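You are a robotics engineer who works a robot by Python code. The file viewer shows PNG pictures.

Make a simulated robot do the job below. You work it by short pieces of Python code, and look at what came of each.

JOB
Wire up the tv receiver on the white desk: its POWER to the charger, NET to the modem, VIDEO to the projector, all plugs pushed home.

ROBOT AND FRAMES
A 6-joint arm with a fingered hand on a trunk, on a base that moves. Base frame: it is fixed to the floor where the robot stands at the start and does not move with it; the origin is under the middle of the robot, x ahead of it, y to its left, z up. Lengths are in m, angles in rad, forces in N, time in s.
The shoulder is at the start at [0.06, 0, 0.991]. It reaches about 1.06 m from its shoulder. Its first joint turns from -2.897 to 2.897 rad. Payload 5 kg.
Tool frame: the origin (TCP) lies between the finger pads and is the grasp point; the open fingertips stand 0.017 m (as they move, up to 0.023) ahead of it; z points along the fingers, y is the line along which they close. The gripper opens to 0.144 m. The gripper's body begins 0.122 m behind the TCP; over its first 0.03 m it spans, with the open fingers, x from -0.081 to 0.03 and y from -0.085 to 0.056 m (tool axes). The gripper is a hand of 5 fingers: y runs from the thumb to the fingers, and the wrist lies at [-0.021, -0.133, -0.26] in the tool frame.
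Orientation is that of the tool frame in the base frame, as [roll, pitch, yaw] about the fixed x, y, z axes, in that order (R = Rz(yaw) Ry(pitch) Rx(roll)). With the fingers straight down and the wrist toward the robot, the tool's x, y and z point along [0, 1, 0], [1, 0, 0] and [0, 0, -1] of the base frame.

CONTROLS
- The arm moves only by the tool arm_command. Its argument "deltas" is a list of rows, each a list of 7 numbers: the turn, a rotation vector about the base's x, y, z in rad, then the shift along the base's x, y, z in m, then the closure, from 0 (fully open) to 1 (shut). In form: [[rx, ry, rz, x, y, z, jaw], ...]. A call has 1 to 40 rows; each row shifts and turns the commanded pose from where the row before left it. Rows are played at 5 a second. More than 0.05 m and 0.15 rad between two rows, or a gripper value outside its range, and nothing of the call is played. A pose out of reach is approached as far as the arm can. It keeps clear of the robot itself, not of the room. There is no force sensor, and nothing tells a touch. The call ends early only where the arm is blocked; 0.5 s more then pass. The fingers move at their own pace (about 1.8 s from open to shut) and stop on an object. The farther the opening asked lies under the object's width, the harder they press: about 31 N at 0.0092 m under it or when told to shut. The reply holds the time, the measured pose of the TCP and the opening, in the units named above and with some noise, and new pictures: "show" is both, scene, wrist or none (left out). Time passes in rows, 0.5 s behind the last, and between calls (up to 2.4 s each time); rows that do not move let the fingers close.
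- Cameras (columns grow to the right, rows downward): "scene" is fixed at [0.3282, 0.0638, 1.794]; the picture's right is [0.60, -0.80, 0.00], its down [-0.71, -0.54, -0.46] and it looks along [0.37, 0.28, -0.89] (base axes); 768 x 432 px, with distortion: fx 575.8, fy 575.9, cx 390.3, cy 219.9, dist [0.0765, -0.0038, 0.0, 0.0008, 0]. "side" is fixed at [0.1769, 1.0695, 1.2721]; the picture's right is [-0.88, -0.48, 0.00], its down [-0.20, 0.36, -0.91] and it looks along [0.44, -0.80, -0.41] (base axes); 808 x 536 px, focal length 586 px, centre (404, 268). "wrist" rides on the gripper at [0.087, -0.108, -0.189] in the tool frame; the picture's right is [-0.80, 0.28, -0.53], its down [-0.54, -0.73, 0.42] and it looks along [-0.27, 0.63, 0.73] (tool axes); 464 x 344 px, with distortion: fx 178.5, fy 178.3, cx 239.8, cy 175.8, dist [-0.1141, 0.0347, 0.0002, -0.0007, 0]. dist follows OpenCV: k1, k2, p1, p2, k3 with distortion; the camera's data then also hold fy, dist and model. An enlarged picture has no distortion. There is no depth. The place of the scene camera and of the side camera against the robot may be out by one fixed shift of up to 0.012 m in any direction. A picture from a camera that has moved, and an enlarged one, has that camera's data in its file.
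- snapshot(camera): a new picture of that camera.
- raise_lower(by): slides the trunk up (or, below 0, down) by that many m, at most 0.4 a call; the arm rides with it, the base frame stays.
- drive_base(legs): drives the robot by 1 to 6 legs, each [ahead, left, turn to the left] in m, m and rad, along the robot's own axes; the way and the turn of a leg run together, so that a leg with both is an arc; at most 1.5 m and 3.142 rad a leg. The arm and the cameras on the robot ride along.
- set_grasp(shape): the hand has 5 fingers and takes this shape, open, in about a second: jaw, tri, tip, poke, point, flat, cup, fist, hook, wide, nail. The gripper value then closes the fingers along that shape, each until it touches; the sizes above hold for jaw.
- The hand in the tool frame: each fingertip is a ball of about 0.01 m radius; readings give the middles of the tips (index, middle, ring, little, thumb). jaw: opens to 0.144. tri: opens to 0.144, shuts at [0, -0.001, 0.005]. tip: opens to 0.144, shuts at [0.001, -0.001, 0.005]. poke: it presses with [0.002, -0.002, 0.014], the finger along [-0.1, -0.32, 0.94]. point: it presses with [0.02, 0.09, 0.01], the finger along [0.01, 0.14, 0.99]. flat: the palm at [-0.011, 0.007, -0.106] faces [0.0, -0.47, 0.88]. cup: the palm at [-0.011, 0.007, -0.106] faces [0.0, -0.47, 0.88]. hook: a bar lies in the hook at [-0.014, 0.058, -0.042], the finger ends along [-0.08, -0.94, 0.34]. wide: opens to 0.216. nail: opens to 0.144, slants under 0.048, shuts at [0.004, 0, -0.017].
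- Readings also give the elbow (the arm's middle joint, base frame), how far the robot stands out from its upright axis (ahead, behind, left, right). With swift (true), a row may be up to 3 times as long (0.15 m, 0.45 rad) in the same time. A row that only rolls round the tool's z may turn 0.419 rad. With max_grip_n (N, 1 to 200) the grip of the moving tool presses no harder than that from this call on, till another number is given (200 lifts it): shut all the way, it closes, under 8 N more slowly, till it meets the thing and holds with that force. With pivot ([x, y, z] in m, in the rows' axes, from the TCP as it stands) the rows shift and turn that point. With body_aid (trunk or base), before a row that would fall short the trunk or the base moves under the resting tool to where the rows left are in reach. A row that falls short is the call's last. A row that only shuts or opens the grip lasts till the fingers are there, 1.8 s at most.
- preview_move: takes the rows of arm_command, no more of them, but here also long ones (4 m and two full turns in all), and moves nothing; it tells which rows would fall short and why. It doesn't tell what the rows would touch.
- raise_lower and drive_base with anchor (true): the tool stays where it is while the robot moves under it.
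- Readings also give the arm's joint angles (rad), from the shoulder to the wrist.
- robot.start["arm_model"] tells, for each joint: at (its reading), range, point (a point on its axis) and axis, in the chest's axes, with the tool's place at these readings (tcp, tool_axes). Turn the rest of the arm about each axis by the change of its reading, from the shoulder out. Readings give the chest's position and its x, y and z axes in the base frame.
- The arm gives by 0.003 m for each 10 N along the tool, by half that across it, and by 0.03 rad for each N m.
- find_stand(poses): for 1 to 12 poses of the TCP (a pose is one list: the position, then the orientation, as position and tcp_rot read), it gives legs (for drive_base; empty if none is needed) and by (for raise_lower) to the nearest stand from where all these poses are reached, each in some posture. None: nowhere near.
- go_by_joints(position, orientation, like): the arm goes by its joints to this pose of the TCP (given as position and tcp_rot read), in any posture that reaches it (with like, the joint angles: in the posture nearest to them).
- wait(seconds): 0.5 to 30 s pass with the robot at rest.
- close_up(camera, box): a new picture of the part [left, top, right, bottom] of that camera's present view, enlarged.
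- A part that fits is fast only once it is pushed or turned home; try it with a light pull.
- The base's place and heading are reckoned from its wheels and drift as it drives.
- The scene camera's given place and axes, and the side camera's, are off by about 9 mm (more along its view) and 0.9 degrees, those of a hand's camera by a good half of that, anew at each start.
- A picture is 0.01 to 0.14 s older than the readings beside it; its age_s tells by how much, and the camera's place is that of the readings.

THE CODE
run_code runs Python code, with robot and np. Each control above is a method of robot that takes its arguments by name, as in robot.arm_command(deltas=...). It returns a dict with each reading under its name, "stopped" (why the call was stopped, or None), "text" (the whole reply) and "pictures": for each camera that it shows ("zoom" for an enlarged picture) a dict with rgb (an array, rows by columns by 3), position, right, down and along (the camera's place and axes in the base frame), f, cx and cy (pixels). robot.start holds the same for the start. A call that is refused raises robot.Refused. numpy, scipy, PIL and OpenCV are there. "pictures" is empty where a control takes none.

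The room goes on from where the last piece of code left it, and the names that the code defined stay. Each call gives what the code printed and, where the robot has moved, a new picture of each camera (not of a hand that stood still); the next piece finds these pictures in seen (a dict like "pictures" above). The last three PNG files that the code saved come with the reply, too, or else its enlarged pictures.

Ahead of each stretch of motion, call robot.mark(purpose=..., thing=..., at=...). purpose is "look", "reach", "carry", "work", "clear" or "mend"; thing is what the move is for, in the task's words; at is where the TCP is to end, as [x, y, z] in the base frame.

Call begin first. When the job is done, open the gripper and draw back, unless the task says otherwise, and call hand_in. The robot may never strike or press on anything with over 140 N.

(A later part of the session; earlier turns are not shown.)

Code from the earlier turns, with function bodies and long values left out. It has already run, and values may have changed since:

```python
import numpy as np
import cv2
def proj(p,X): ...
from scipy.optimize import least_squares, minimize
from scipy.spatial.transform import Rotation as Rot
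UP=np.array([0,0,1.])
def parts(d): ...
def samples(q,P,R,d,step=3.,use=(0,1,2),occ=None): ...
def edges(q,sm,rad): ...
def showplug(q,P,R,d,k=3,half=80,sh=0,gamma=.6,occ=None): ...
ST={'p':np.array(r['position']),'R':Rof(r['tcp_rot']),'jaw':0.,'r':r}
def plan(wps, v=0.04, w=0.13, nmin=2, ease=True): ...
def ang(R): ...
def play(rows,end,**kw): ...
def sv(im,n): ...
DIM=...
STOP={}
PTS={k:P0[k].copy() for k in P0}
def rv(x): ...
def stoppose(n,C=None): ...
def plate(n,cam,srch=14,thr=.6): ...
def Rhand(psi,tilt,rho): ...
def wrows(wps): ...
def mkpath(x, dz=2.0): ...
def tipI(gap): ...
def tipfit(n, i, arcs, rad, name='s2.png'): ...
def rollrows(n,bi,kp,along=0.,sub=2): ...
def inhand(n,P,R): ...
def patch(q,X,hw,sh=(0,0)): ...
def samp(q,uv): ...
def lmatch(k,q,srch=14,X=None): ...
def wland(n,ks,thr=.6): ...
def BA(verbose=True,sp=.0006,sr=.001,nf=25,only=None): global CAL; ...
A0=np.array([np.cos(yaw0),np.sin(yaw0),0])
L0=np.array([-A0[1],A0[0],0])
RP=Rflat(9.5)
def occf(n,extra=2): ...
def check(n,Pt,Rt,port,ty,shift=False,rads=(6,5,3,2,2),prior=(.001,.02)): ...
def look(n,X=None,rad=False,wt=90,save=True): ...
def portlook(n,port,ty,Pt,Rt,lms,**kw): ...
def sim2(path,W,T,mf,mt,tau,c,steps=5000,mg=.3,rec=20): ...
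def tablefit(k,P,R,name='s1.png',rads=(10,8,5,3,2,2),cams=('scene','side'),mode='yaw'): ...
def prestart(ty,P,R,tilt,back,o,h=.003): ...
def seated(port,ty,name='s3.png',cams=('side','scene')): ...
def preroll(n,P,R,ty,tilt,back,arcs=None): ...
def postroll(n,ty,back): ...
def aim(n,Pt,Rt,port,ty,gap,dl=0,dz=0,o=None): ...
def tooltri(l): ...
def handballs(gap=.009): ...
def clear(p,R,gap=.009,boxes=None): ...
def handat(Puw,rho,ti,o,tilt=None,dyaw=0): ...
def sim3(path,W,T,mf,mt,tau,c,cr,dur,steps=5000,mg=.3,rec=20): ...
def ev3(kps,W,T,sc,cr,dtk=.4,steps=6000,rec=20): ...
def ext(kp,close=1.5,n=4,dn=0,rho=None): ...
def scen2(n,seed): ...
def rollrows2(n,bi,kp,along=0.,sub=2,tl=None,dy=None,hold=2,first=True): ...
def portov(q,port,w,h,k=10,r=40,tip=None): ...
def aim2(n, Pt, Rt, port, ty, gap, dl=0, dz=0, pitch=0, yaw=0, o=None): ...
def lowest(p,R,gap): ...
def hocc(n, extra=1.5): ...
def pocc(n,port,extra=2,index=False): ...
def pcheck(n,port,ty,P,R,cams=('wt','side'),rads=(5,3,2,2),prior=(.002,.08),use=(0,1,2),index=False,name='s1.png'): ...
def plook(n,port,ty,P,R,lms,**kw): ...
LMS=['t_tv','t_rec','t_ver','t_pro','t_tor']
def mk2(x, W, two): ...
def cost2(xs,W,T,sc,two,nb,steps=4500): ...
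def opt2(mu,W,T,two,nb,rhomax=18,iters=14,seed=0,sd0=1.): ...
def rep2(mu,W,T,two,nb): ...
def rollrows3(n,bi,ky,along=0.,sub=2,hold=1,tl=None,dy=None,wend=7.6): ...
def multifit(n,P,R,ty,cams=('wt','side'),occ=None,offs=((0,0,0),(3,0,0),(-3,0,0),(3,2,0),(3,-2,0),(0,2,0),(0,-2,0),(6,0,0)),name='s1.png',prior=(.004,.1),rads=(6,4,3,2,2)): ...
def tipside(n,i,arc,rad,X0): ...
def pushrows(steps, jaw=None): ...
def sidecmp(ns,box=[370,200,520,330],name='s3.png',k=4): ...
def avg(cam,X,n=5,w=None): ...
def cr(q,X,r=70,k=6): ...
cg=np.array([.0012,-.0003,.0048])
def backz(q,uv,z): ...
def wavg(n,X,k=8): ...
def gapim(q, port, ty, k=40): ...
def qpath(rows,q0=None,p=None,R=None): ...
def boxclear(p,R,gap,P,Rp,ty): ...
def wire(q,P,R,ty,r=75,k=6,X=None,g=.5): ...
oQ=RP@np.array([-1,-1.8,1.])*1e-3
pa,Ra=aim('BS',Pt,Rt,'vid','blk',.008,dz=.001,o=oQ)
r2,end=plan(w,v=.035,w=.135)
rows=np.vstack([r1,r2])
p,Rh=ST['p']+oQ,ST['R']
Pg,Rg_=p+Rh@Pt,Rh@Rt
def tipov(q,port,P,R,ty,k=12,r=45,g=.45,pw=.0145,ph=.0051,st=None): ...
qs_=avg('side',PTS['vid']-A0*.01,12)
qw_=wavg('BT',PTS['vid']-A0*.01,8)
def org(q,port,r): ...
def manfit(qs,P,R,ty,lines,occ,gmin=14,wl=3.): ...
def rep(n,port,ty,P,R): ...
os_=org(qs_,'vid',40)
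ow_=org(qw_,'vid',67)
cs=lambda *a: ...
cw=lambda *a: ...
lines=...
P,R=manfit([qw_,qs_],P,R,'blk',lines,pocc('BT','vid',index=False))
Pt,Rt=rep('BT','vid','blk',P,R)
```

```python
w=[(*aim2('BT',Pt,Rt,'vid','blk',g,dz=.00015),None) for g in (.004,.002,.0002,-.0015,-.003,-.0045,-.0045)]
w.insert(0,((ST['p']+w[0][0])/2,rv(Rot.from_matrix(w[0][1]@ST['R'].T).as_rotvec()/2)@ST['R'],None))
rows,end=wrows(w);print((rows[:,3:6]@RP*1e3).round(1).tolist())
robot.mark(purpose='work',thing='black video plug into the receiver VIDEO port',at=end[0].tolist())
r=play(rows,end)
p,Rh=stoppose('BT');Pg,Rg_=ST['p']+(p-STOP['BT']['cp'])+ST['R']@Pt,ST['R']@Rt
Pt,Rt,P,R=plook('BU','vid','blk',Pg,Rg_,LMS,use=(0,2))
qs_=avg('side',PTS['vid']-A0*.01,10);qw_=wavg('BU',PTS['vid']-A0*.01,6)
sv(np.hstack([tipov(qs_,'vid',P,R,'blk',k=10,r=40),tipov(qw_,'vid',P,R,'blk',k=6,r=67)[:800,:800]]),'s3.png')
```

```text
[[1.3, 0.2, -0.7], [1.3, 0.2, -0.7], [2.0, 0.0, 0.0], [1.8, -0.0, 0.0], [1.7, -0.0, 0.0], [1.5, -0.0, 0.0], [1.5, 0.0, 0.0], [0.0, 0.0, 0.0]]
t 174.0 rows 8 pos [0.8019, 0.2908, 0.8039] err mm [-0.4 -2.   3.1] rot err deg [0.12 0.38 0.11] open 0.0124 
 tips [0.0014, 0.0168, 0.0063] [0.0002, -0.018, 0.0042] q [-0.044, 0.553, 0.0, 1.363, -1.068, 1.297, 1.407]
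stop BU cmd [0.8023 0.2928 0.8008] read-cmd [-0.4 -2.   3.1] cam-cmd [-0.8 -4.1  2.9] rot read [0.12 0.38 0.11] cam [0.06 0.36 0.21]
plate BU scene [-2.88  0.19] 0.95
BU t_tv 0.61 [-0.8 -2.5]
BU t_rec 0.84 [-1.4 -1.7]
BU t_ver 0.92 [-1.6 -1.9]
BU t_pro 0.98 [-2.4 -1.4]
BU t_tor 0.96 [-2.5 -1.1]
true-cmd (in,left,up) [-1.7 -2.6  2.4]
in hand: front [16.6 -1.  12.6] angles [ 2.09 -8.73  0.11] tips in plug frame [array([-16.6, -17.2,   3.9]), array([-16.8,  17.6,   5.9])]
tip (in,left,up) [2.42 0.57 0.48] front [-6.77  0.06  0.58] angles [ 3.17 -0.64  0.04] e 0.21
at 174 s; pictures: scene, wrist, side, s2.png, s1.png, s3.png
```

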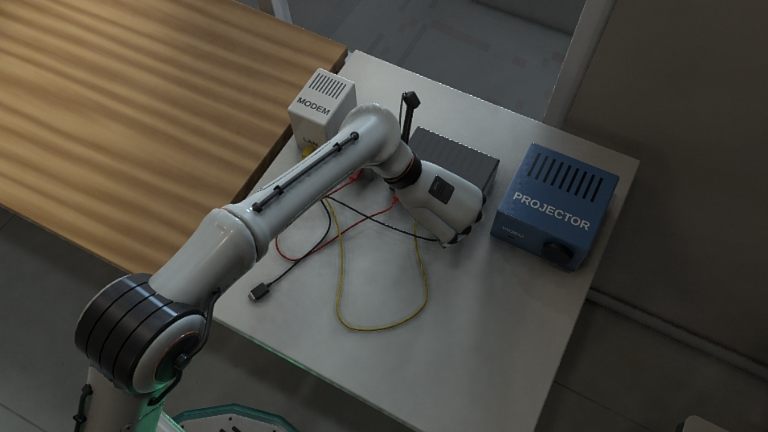

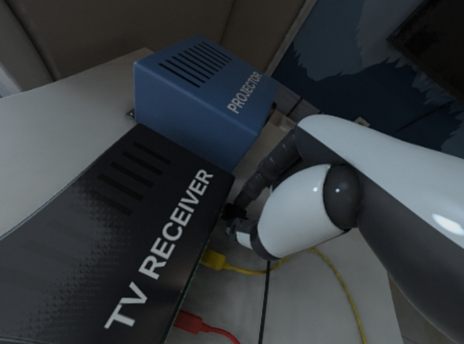

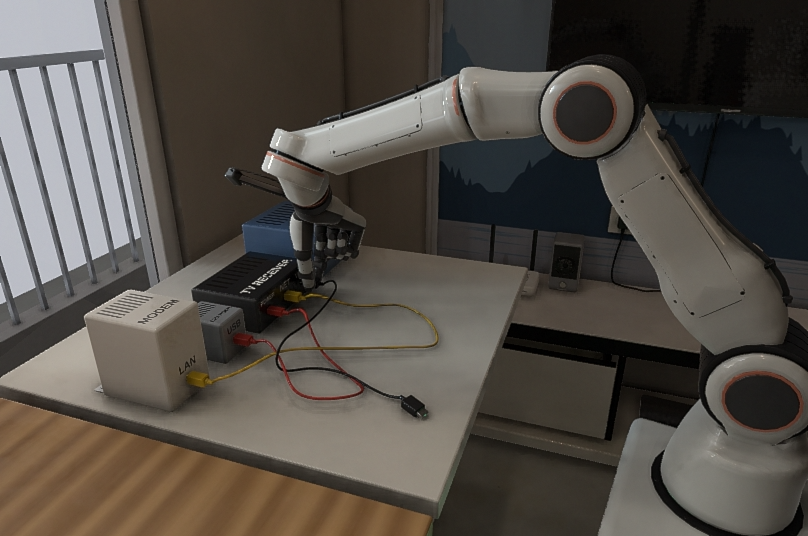

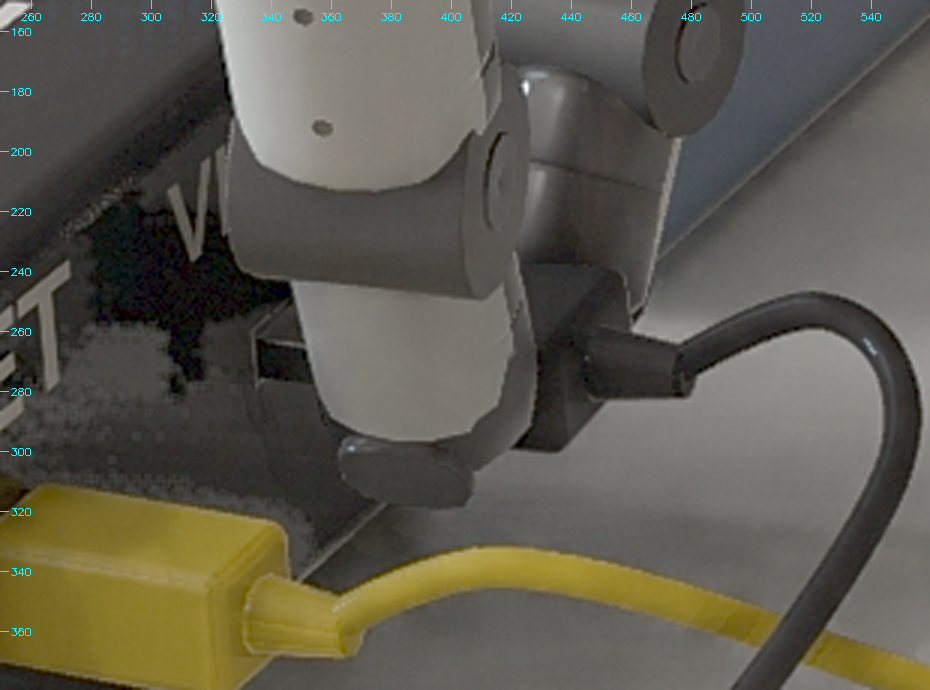

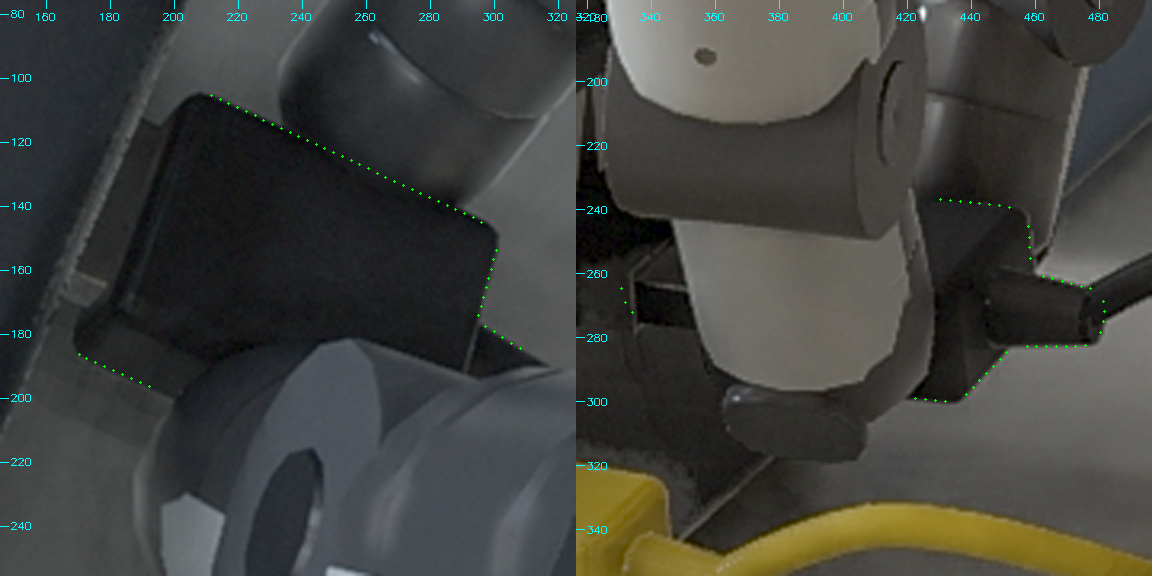

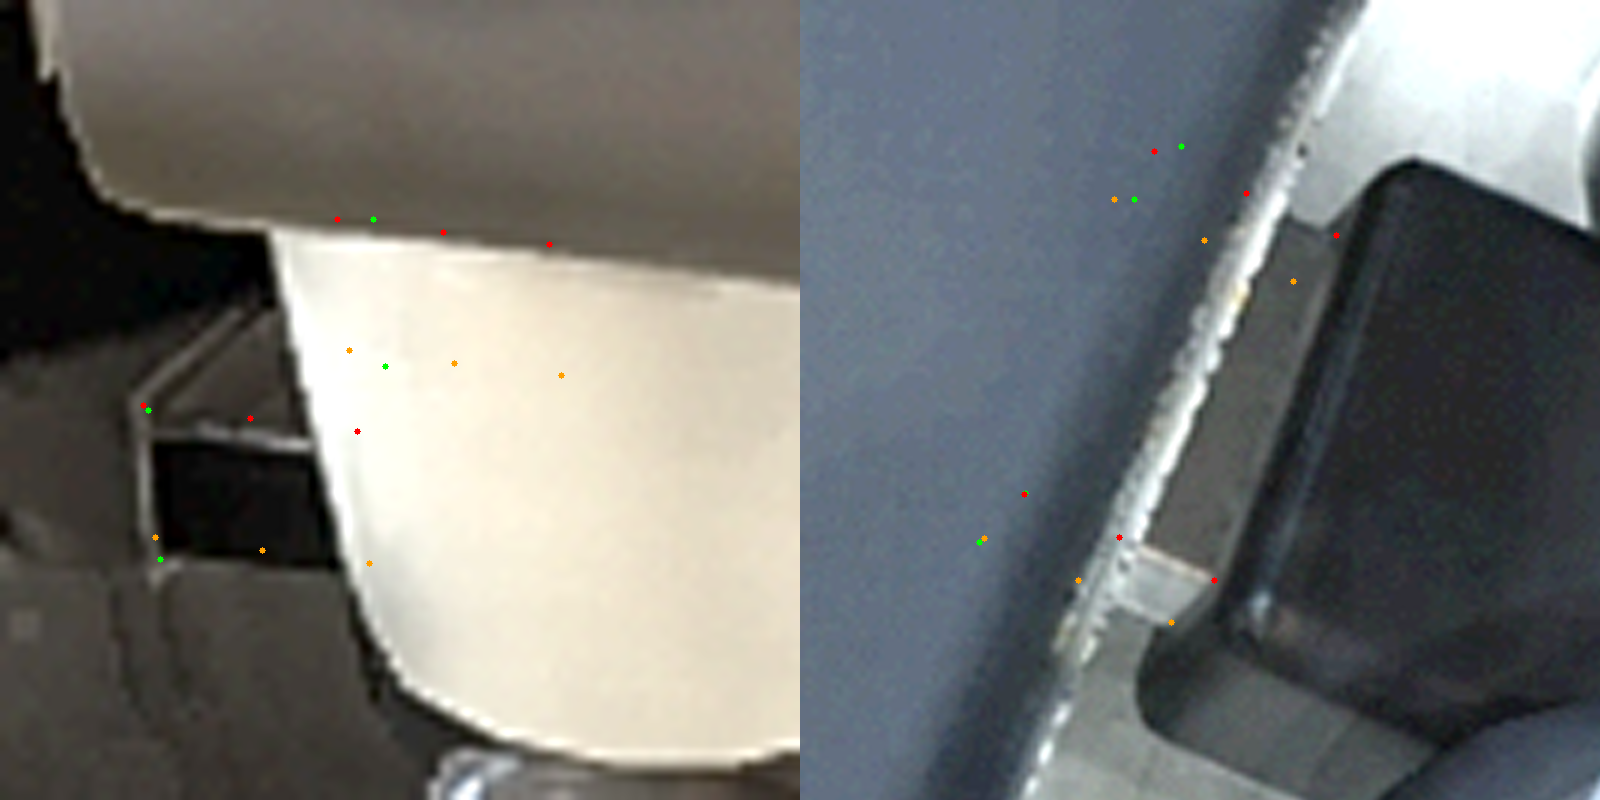

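```python
rows,end=pushrows([(.5,.4,-.4,-2.2,0),(1.8,.7,-.8,-4.2,0),(3.2,.8,-1.,-5.4,0),(4.6,.8,-1.1,-6.3,0),(6,.8,-1.1,-7.,0),(6,.8,-1.1,-7.,0)])
r=play(rows,end,max_grip_n=20)
Pt,Rt,P,R=plook('BV','vid','blk',P+A0*.003,RP,LMS,use=(0,2),rads=(9,6,4,3,2,2))
qs_=avg('side',PTS['vid']-A0*.01,10);qw_=wavg('BV',PTS['vid']-A0*.01,6)
sv(np.hstack([tipov(qs_,'vid',P,R,'blk',k=10,r=40),tipov(qw_,'vid',P,R,'blk',k=6,r=67)[:800,:800]]),'s3.png')
```

```text
t 175.5 rows 6 pos [0.8047, 0.2902, 0.802] err mm [-3.4 -4.6  2.3] rot err deg [ 0.05  0.3  -0.24] open 0.0109 
 tips [0.0025, 0.0172, 0.0057] [-0.0021, -0.0167, 0.0036] q [-0.058, 0.618, 0.0, 1.267, -1.107, 1.436, 1.45]
stop BV cmd [0.8081 0.2948 0.7997] read-cmd [-3.4 -4.6  2.3] cam-cmd [-3.9 -3.3  2.7] rot read [ 0.05  0.3  -0.24] cam [ 0.03  0.21 -0.42]
plate BV scene [7.59 0.41] 0.95
BV t_tv 0.57 [-1.9 14.8]
BV t_rec 0.83 [-0.6 11.1]
BV t_ver 0.91 [0.  8.7]
BV t_pro 0.98 [0.8 6. ]
BV t_tor 0.96 [1.  4.4]
true-cmd (in,left,up) [-3.6 -3.3  2.4]
in hand: front [15.  -2.1 12.2] angles [10.51 -8.61  3.89] tips in plug frame [array([-16.6, -16.4,   5.2]), array([-15.3,  17.9,   5.1])]
tip (in,left,up) [ 5.15 -0.1  -0.3 ] front [-4.03 -0.74 -0.22] angles [ 4.01 -0.49  2.63] e 0.23
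at 175 s; pictures: scene, wrist, side, s2.png, s1.png, s3.png
```

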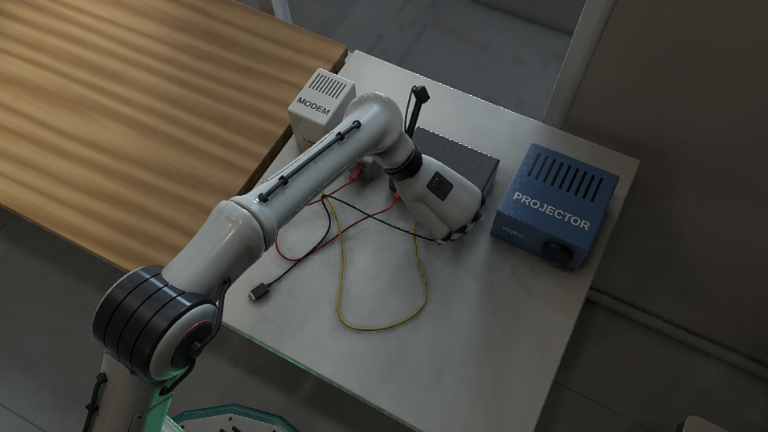

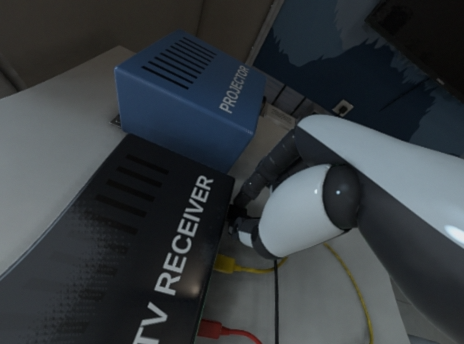

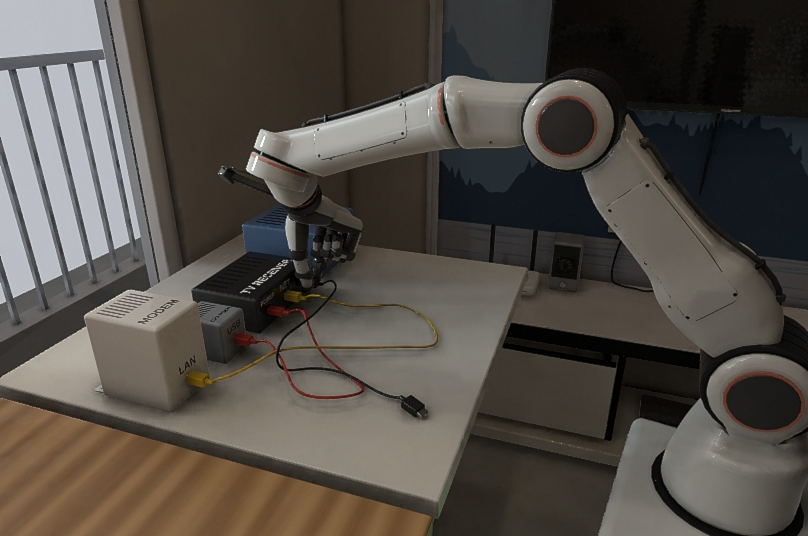

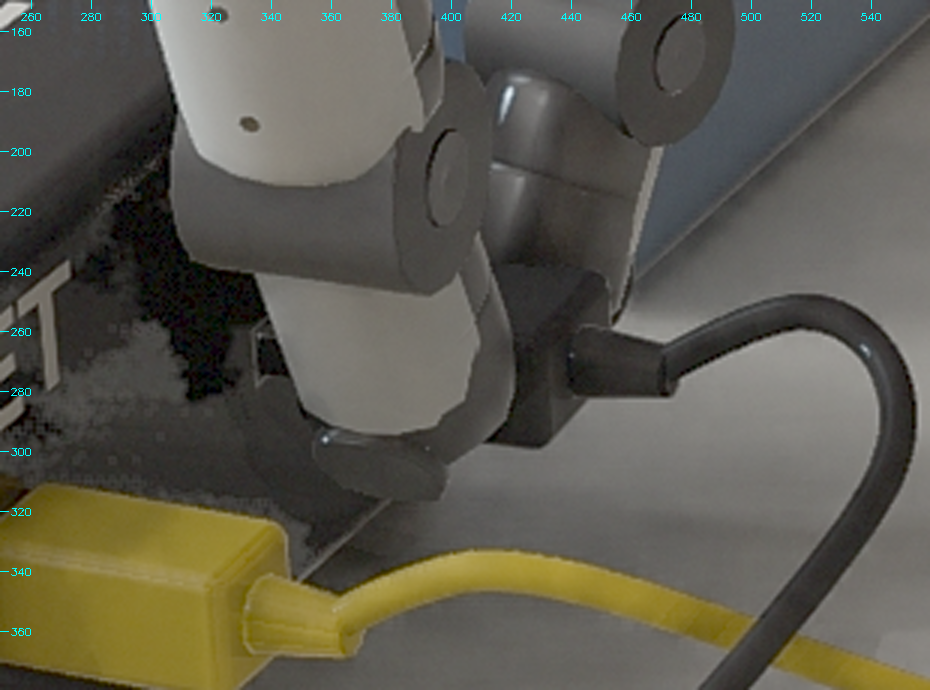

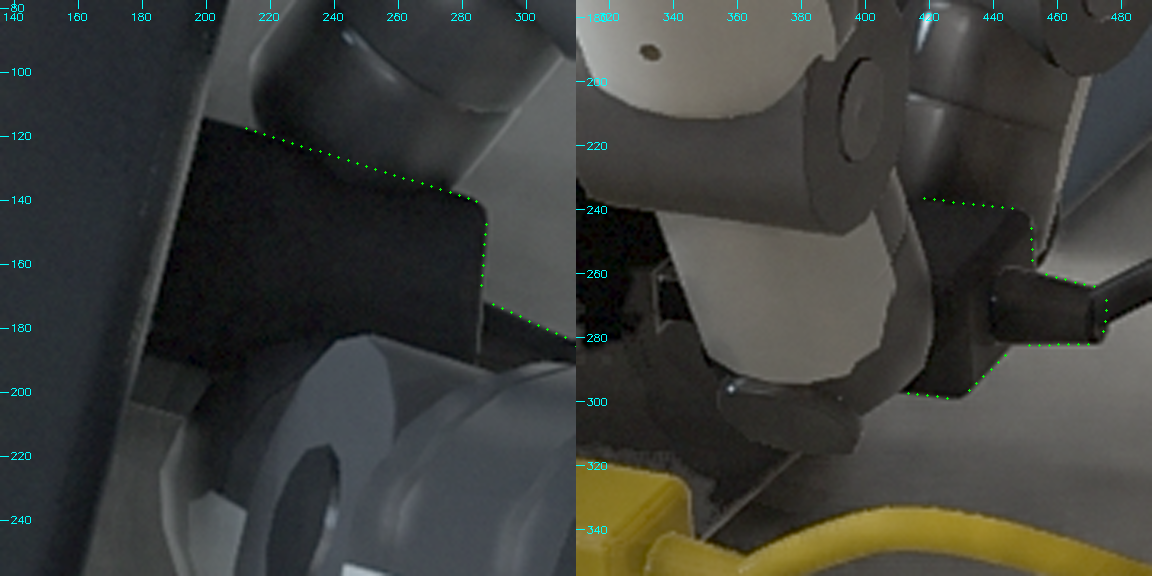

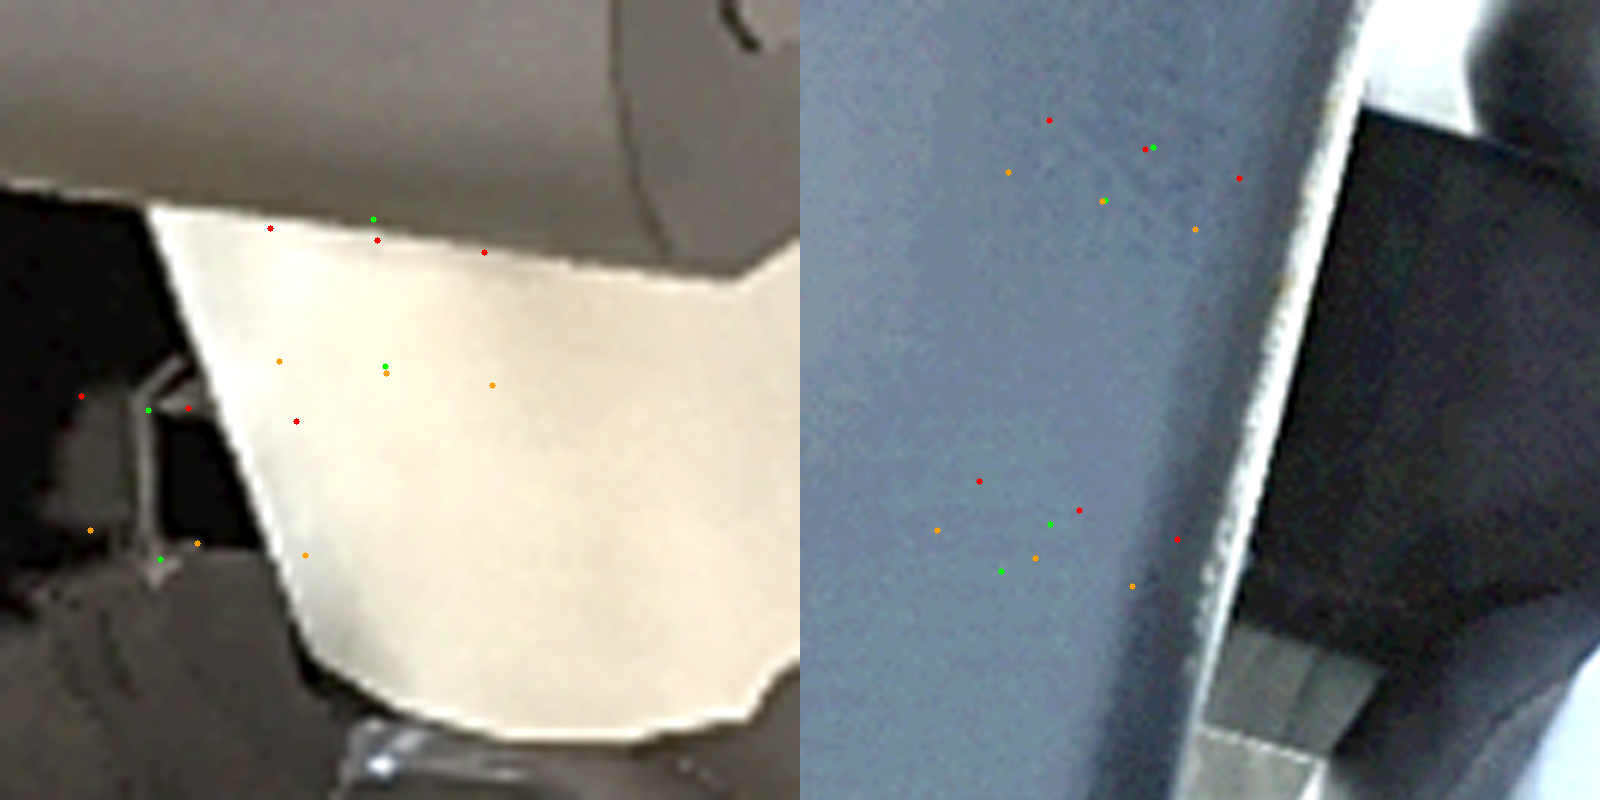

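```python
p,Rh=stoppose('BV');print('now',clear(p,Rh,.014))
for a,y in ((4.5,-2),(5.5,-3),(6.5,-4)):
    R2=rv(UP*np.radians(y))@Rh;print(a,y,clear(p+A0*a*1e-3+L0*.0013,R2,.014))
for n in ('BD','BE'): print(n,clear(*stoppose(n),.011))
print(ang(RP.T@Rh@Rot.from_euler('x',180,degrees=True).as_matrix()),[(RP.T@(p+Rh@STOP['BV']['tips'][i]-PTS['vid'])*1e3).round(1) for i in (0,4)])
```

```text
now [(np.float64(4.3), 'thumbIP', 'rcv'), (np.float64(5.5), 'thumb', 'rcv'), (np.float64(8.7), 'thumb2', 'rcv')]
4.5 -2 [(np.float64(-0.8), 'thumbIP', 'rcv'), (np.float64(0.4), 'thumb', 'rcv'), (np.float64(3.3), 'thumb2', 'rcv')]
5.5 -3 [(np.float64(-2.0), 'thumbIP', 'rcv'), (np.float64(-0.9), 'thumb', 'rcv'), (np.float64(1.8), 'thumb2', 'rcv')]
6.5 -4 [(np.float64(-3.2), 'thumbIP', 'rcv'), (np.float64(-2.2), 'thumb', 'rcv'), (np.float64(0.3), 'thumb2', 'rcv')]
BD [(np.float64(-1.8), 'thumbIP', 'rcv'), (np.float64(2.3), 'thumb', 'rcv'), (np.float64(3.1), 'thumb2', 'rcv')]
BE [(np.float64(-4.7), 'thumbIP', 'rcv'), (np.float64(-0.1), 'thumb', 'rcv'), (np.float64(0.3), 'thumb2', 'rcv')]
[-6.42  8.22  0.2 ] [array([-19.4, -18.5,   4.3]), array([-20.5,  15.8,   5.9])]
at 175 s; pictures: none, as the robot has not moved
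```

```python
ST0=dict(ST)
r1,e1=pushrows([(-1.5,.6,0,2.,0),(-3,1.,0,4.,0)]);ST.update(p=e1[0],R=e1[1])
r2,e2=pushrows([(0,0,0,0,0)],jaw=.80);ST.update(p=e2[0],R=e2[1],jaw=.80)
Rg=RP@Rhand(-1.5,11,2);oV=RP@np.array([-1.,-2.3,1.8])*1e-3;pg=PTS['vid']-A0*(.004+.0215)-Rg@cg-oV+L0*.0
r3,e3=plan([(pg,Rg,None)],v=.006,ease=False,nmin=3);ST.update(ST0)
print((r3[:,3:6].sum(0)@RP*1e3).round(1))
robot.mark(purpose='work',thing='black video plug into the receiver VIDEO port',at=pg.tolist())
r=play(np.vstack([r1,r2,r3]),e3)
Pt,Rt,P,R=plook('BW','vid','blk',P,RP,LMS,use=(0,2),rads=(9,6,4,3,2,2))
p,Rh=stoppose('BW');print([(RP.T@(p+Rh@STOP['BW']['tips'][i]-PTS['vid'])*1e3).round(1) for i in (0,4)])
```

```text
[-6.4 -1.  -4.6]
t 177.7 rows 6 pos [0.7978, 0.2912, 0.7974] err mm [-1.  -1.9  2.3] rot err deg [ 0.25  0.2  -0.14] open 0.0307 
 tips [-0.0004, 0.025, 0.0056] [-0.0011, -0.0264, 0.0039] q [-0.063, 0.538, 0.0, 1.424, -1.124, 1.269, 1.553]
stop BW cmd [0.7988 0.2931 0.7951] read-cmd [-1.  -1.9  2.3] cam-cmd [ 0.2 -3.2  2.4] rot read [ 0.25  0.2  -0.14] cam [ 0.08  0.21 -0.11]
plate BW scene [-0.43 -0.21] 0.95
BW t_tv 0.58 [ 0.7 -3. ]
BW t_rec 0.83 [-0.5 -1.8]
BW t_ver 0.92 [-1.  -2.1]
BW t_pro 0.98 [-2.  -2.7]
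BW t_tor 0.95 [-1.8 -2.8]
true-cmd (in,left,up) [-0.5 -1.9  1.7]
in hand: front [21.9 -0.4  8. ] angles [ 5.38 -8.36  5.09] tips in plug frame [array([-24.7, -23.2,   0.9]), array([-20.9,  28. ,  -1.4])]
tip (in,left,up) [5.14 0.55 0.95] front [-4.03 -0.04  0.6 ] angles [3.7  2.18 2.33] e 0.25
[array([-27.2, -24.8,  -0.4]), array([-26.7,  26.6,  -0.5])]
at 178 s; pictures: scene, wrist, side, s2.png, s1.png
```

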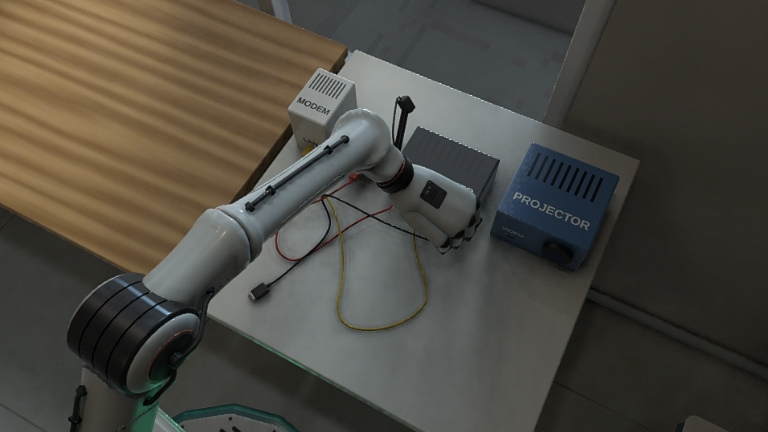

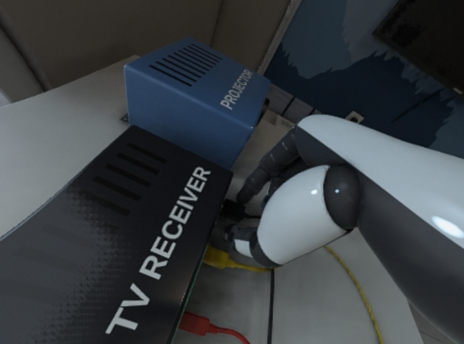

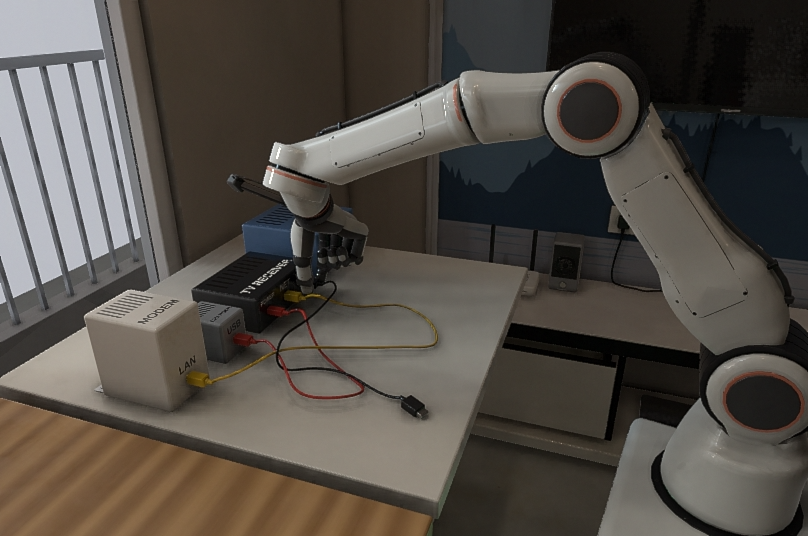

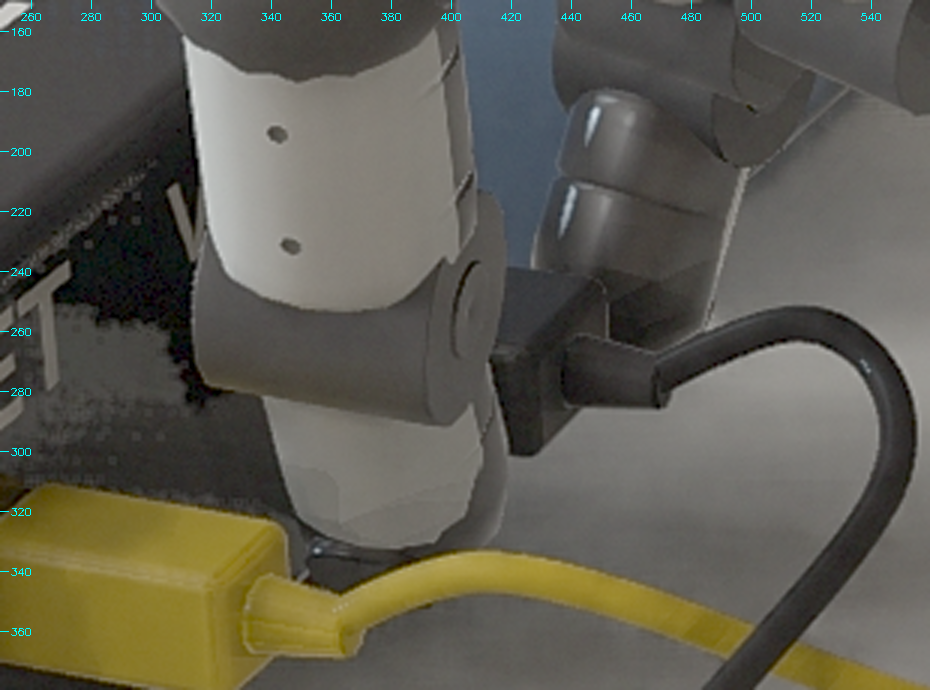

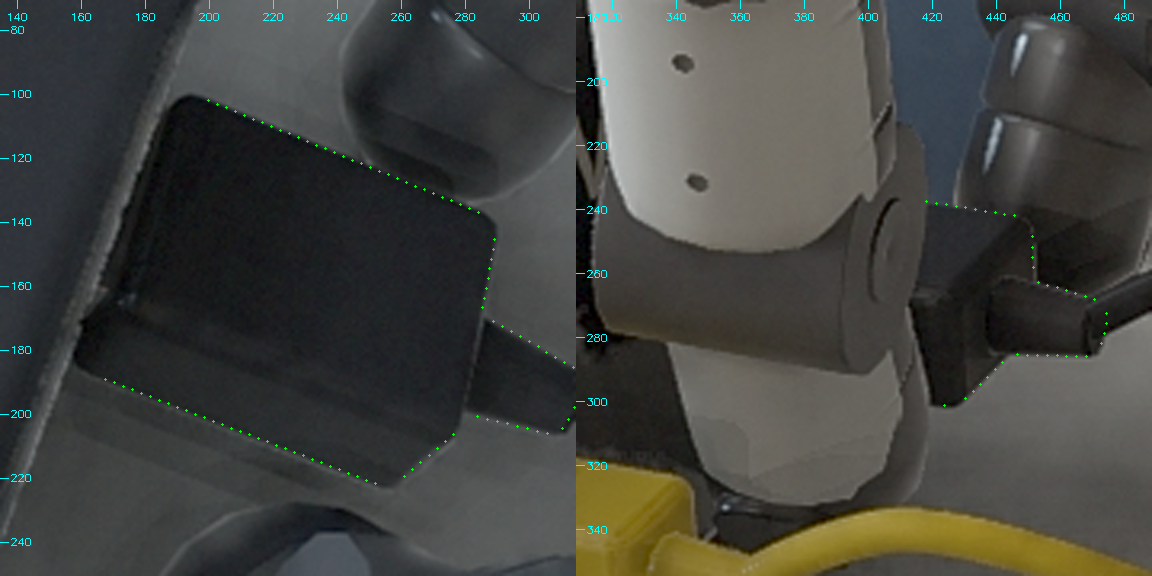

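```python
r1,e1=pushrows([(1.2,.6,.3,0,0)],jaw=1.);ST0=dict(ST);ST.update(p=e1[0],R=e1[1],jaw=1.)
r2,e2=pushrows([(0,.3,0,0,0),(0,.6,0,-.5,0),(2.5,.8,0,-3.,0),(5,.9,0,-5.5,0),(7.5,1.,0,-7.2,0),(10,1.,0,-8.4,0),(12.5,1.,0,-9.6,0),(12.5,1.,0,-9.6,0)]);ST.update(ST0)
robot.mark(purpose='work',thing='black video plug into the receiver VIDEO port',at=e2[0].tolist())
r=play(np.vstack([r1,r2]),e2,max_grip_n=200)
Pt,Rt,P,R=plook('BX','vid','blk',PTS['vid']-A0*.001,RP,LMS,use=(0,2),rads=(9,6,4,3,2,2))
p,Rh=stoppose('BX');print([(RP.T@(p+Rh@STOP['BX']['tips'][i]-PTS['vid'])*1e3).round(1) for i in (0,4)],clear(p,Rh,.014))
sidecmp(['BW','BX'],[380,220,490,325],'s3.png',7)
```

```text
t 179.8 rows 9 pos [0.8078, 0.2943, 0.7964] err mm [-4.2 -3.   1. ] rot err deg [ 0.01  0.34 -0.34] open 0.0125 
 tips [0.0005, 0.0184, 0.006] [-0.0031, -0.0158, 0.0034] q [-0.086, 0.644, 0.0, 1.258, -1.173, 1.482, 1.569]
stop BX cmd [0.812  0.2973 0.7954] read-cmd [-4.2 -3.   1. ] cam-cmd [-3.2 -4.6  2.9] rot read [ 0.01  0.34 -0.34] cam [ 0.04  0.3  -0.24]
plate BX scene [-3.17  2.86] 0.96
t_tv out of view
BX t_rec 0.82 [-3.9 -4.5]
BX t_ver 0.91 [-3.4 -4.8]
BX t_pro 0.98 [-2.3 -4.3]
BX t_tor 0.96 [-1.7 -3.4]
true-cmd (in,left,up) [-4.6 -2.5  1.7]
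in hand: front [16.7 -1.8  7.8] angles [ 10.78 -10.61   5.62] tips in plug frame [array([-19.7, -16.9,  -0.1]), array([-17.4,  17.5,  -0.5])]
tip (in,left,up) [ 9.61 -0.35 -0.07] front [ 0.41 -0.23  0.  ] angles [-0.73 -0.46  1.78] e 0.19
[array([-19.5, -16.9,  -0.5]), array([-16.7,  17.5,   0.2])] [(np.float64(-2.1), 'thumbIP', 'rcv'), (np.float64(0.6), 'thumb', 'rcv'), (np.float64(2.8), 'thumb2', 'rcv')]
at 180 s; pictures: scene, wrist, side, s2.png, s1.png, s3.png
```

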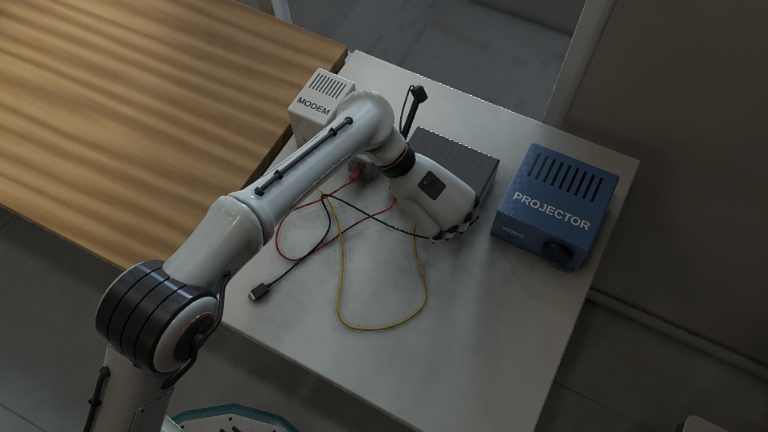

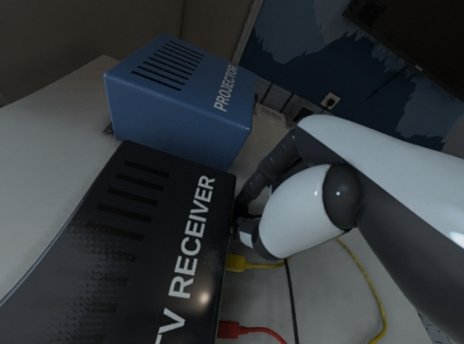

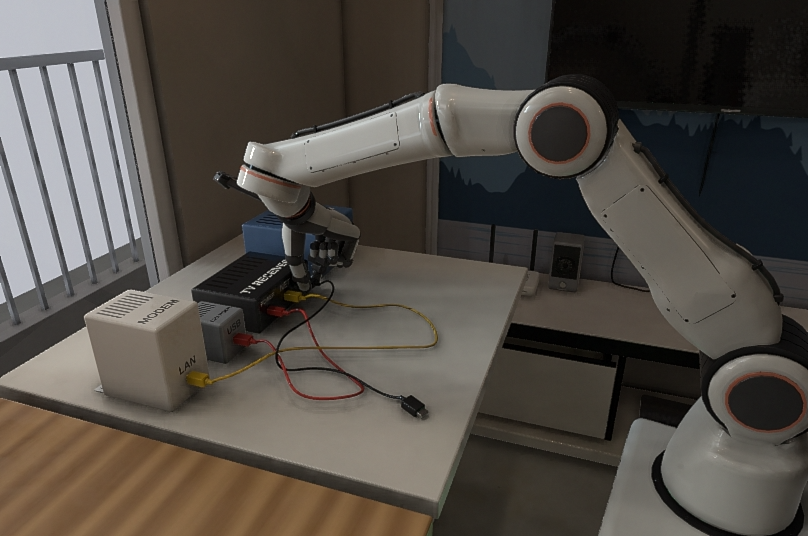

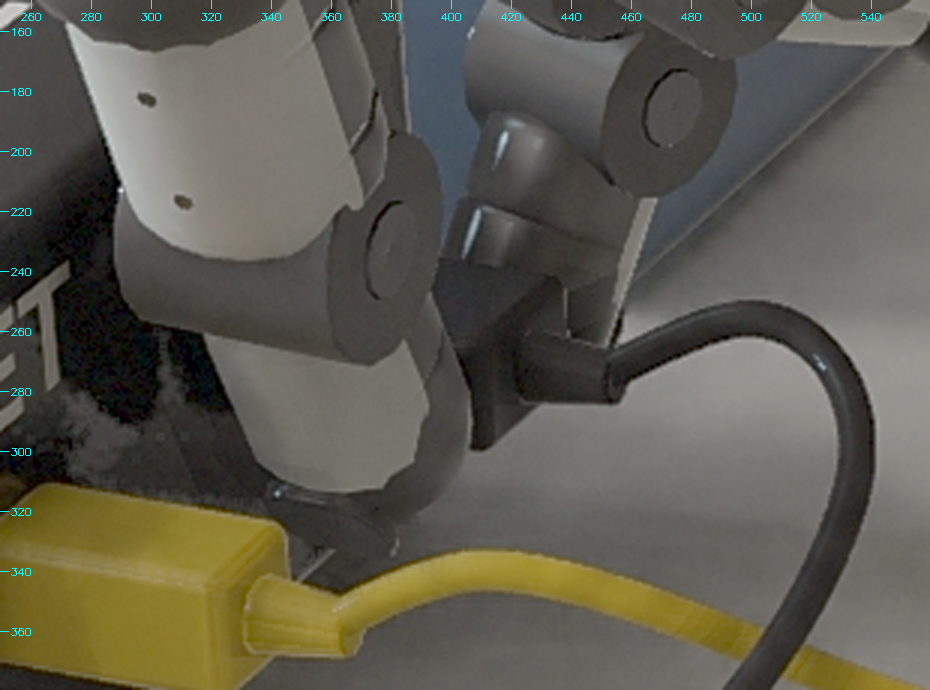

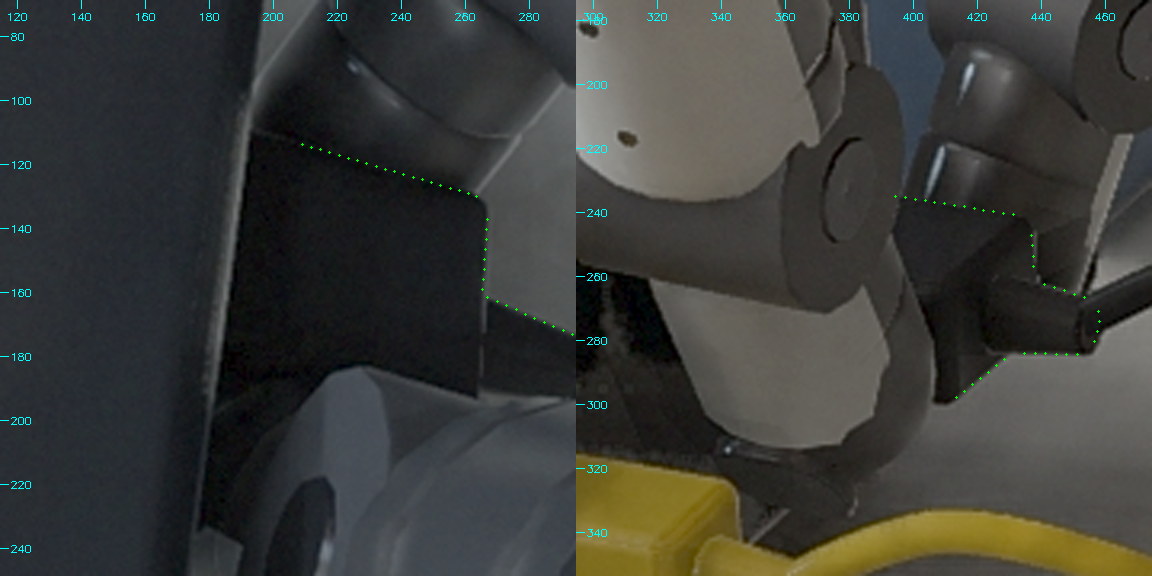

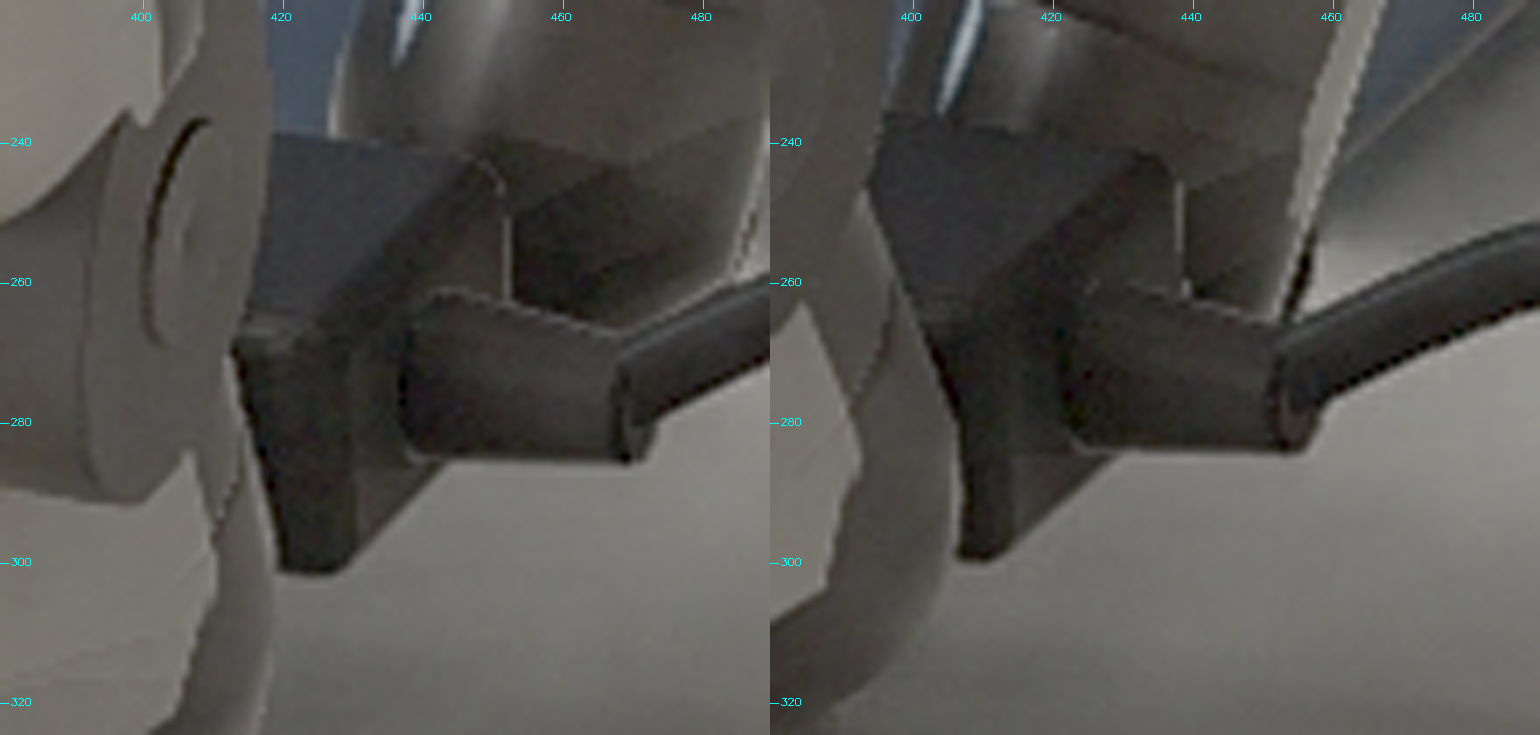

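```python
rows,end=pushrows([(-3,0,0,2.8,0),(-6,0,0,5.7,0),(-8.5,0,0,8.,0),(-8.5,0,0,8.,0)])
r=play(rows,end)
Pt,Rt,P,R=plook('BY','vid','blk',P,R,LMS[1:],use=(0,2),rads=(6,4,3,2,2))
sidecmp(['BX','BY'],[380,220,490,325],'s3.png',7)
```

```text
t 180.8 rows 4 pos [0.8046, 0.2927, 0.7965] err mm [ 1.  -2.9  1.1] rot err deg [-0.15  0.32  0.01] open 0.0124 
 tips [0.0013, 0.0171, 0.0055] [0.0, -0.0172, 0.004] q [-0.072, 0.565, 0.0, 1.381, -1.138, 1.314, 1.55]
stop BY cmd [0.8036 0.2956 0.7954] read-cmd [ 1.  -2.9  1.1] cam-cmd [ 1.  -3.4  1.4] rot read [-0.15  0.32  0.01] cam [-0.06  0.23  0.03]
plate BY scene [-1.45 -3.42] 0.95
BY t_rec 0.83 [1.1 0.6]
BY t_ver 0.92 [0.1 1.2]
BY t_pro 0.98 [-1.4  2.4]
BY t_tor 0.95 [-1.9  2.3]
true-cmd (in,left,up) [ 0.6 -2.2  1.7]
in hand: front [19.9  0.5  8.5] angles [  1.64 -11.13   4.43] tips in plug frame [array([-19.3, -16. ,   0.5]), array([-19.9,  18.3,  -0.8])]
tip (in,left,up) [ 9.48 -0.38 -0.  ] front [ 0.28 -0.13  0.07] angles [-1.52 -0.44  2.15] e 0.22
at 181 s; pictures: scene, wrist, side, s2.png, s1.png, s3.png
```

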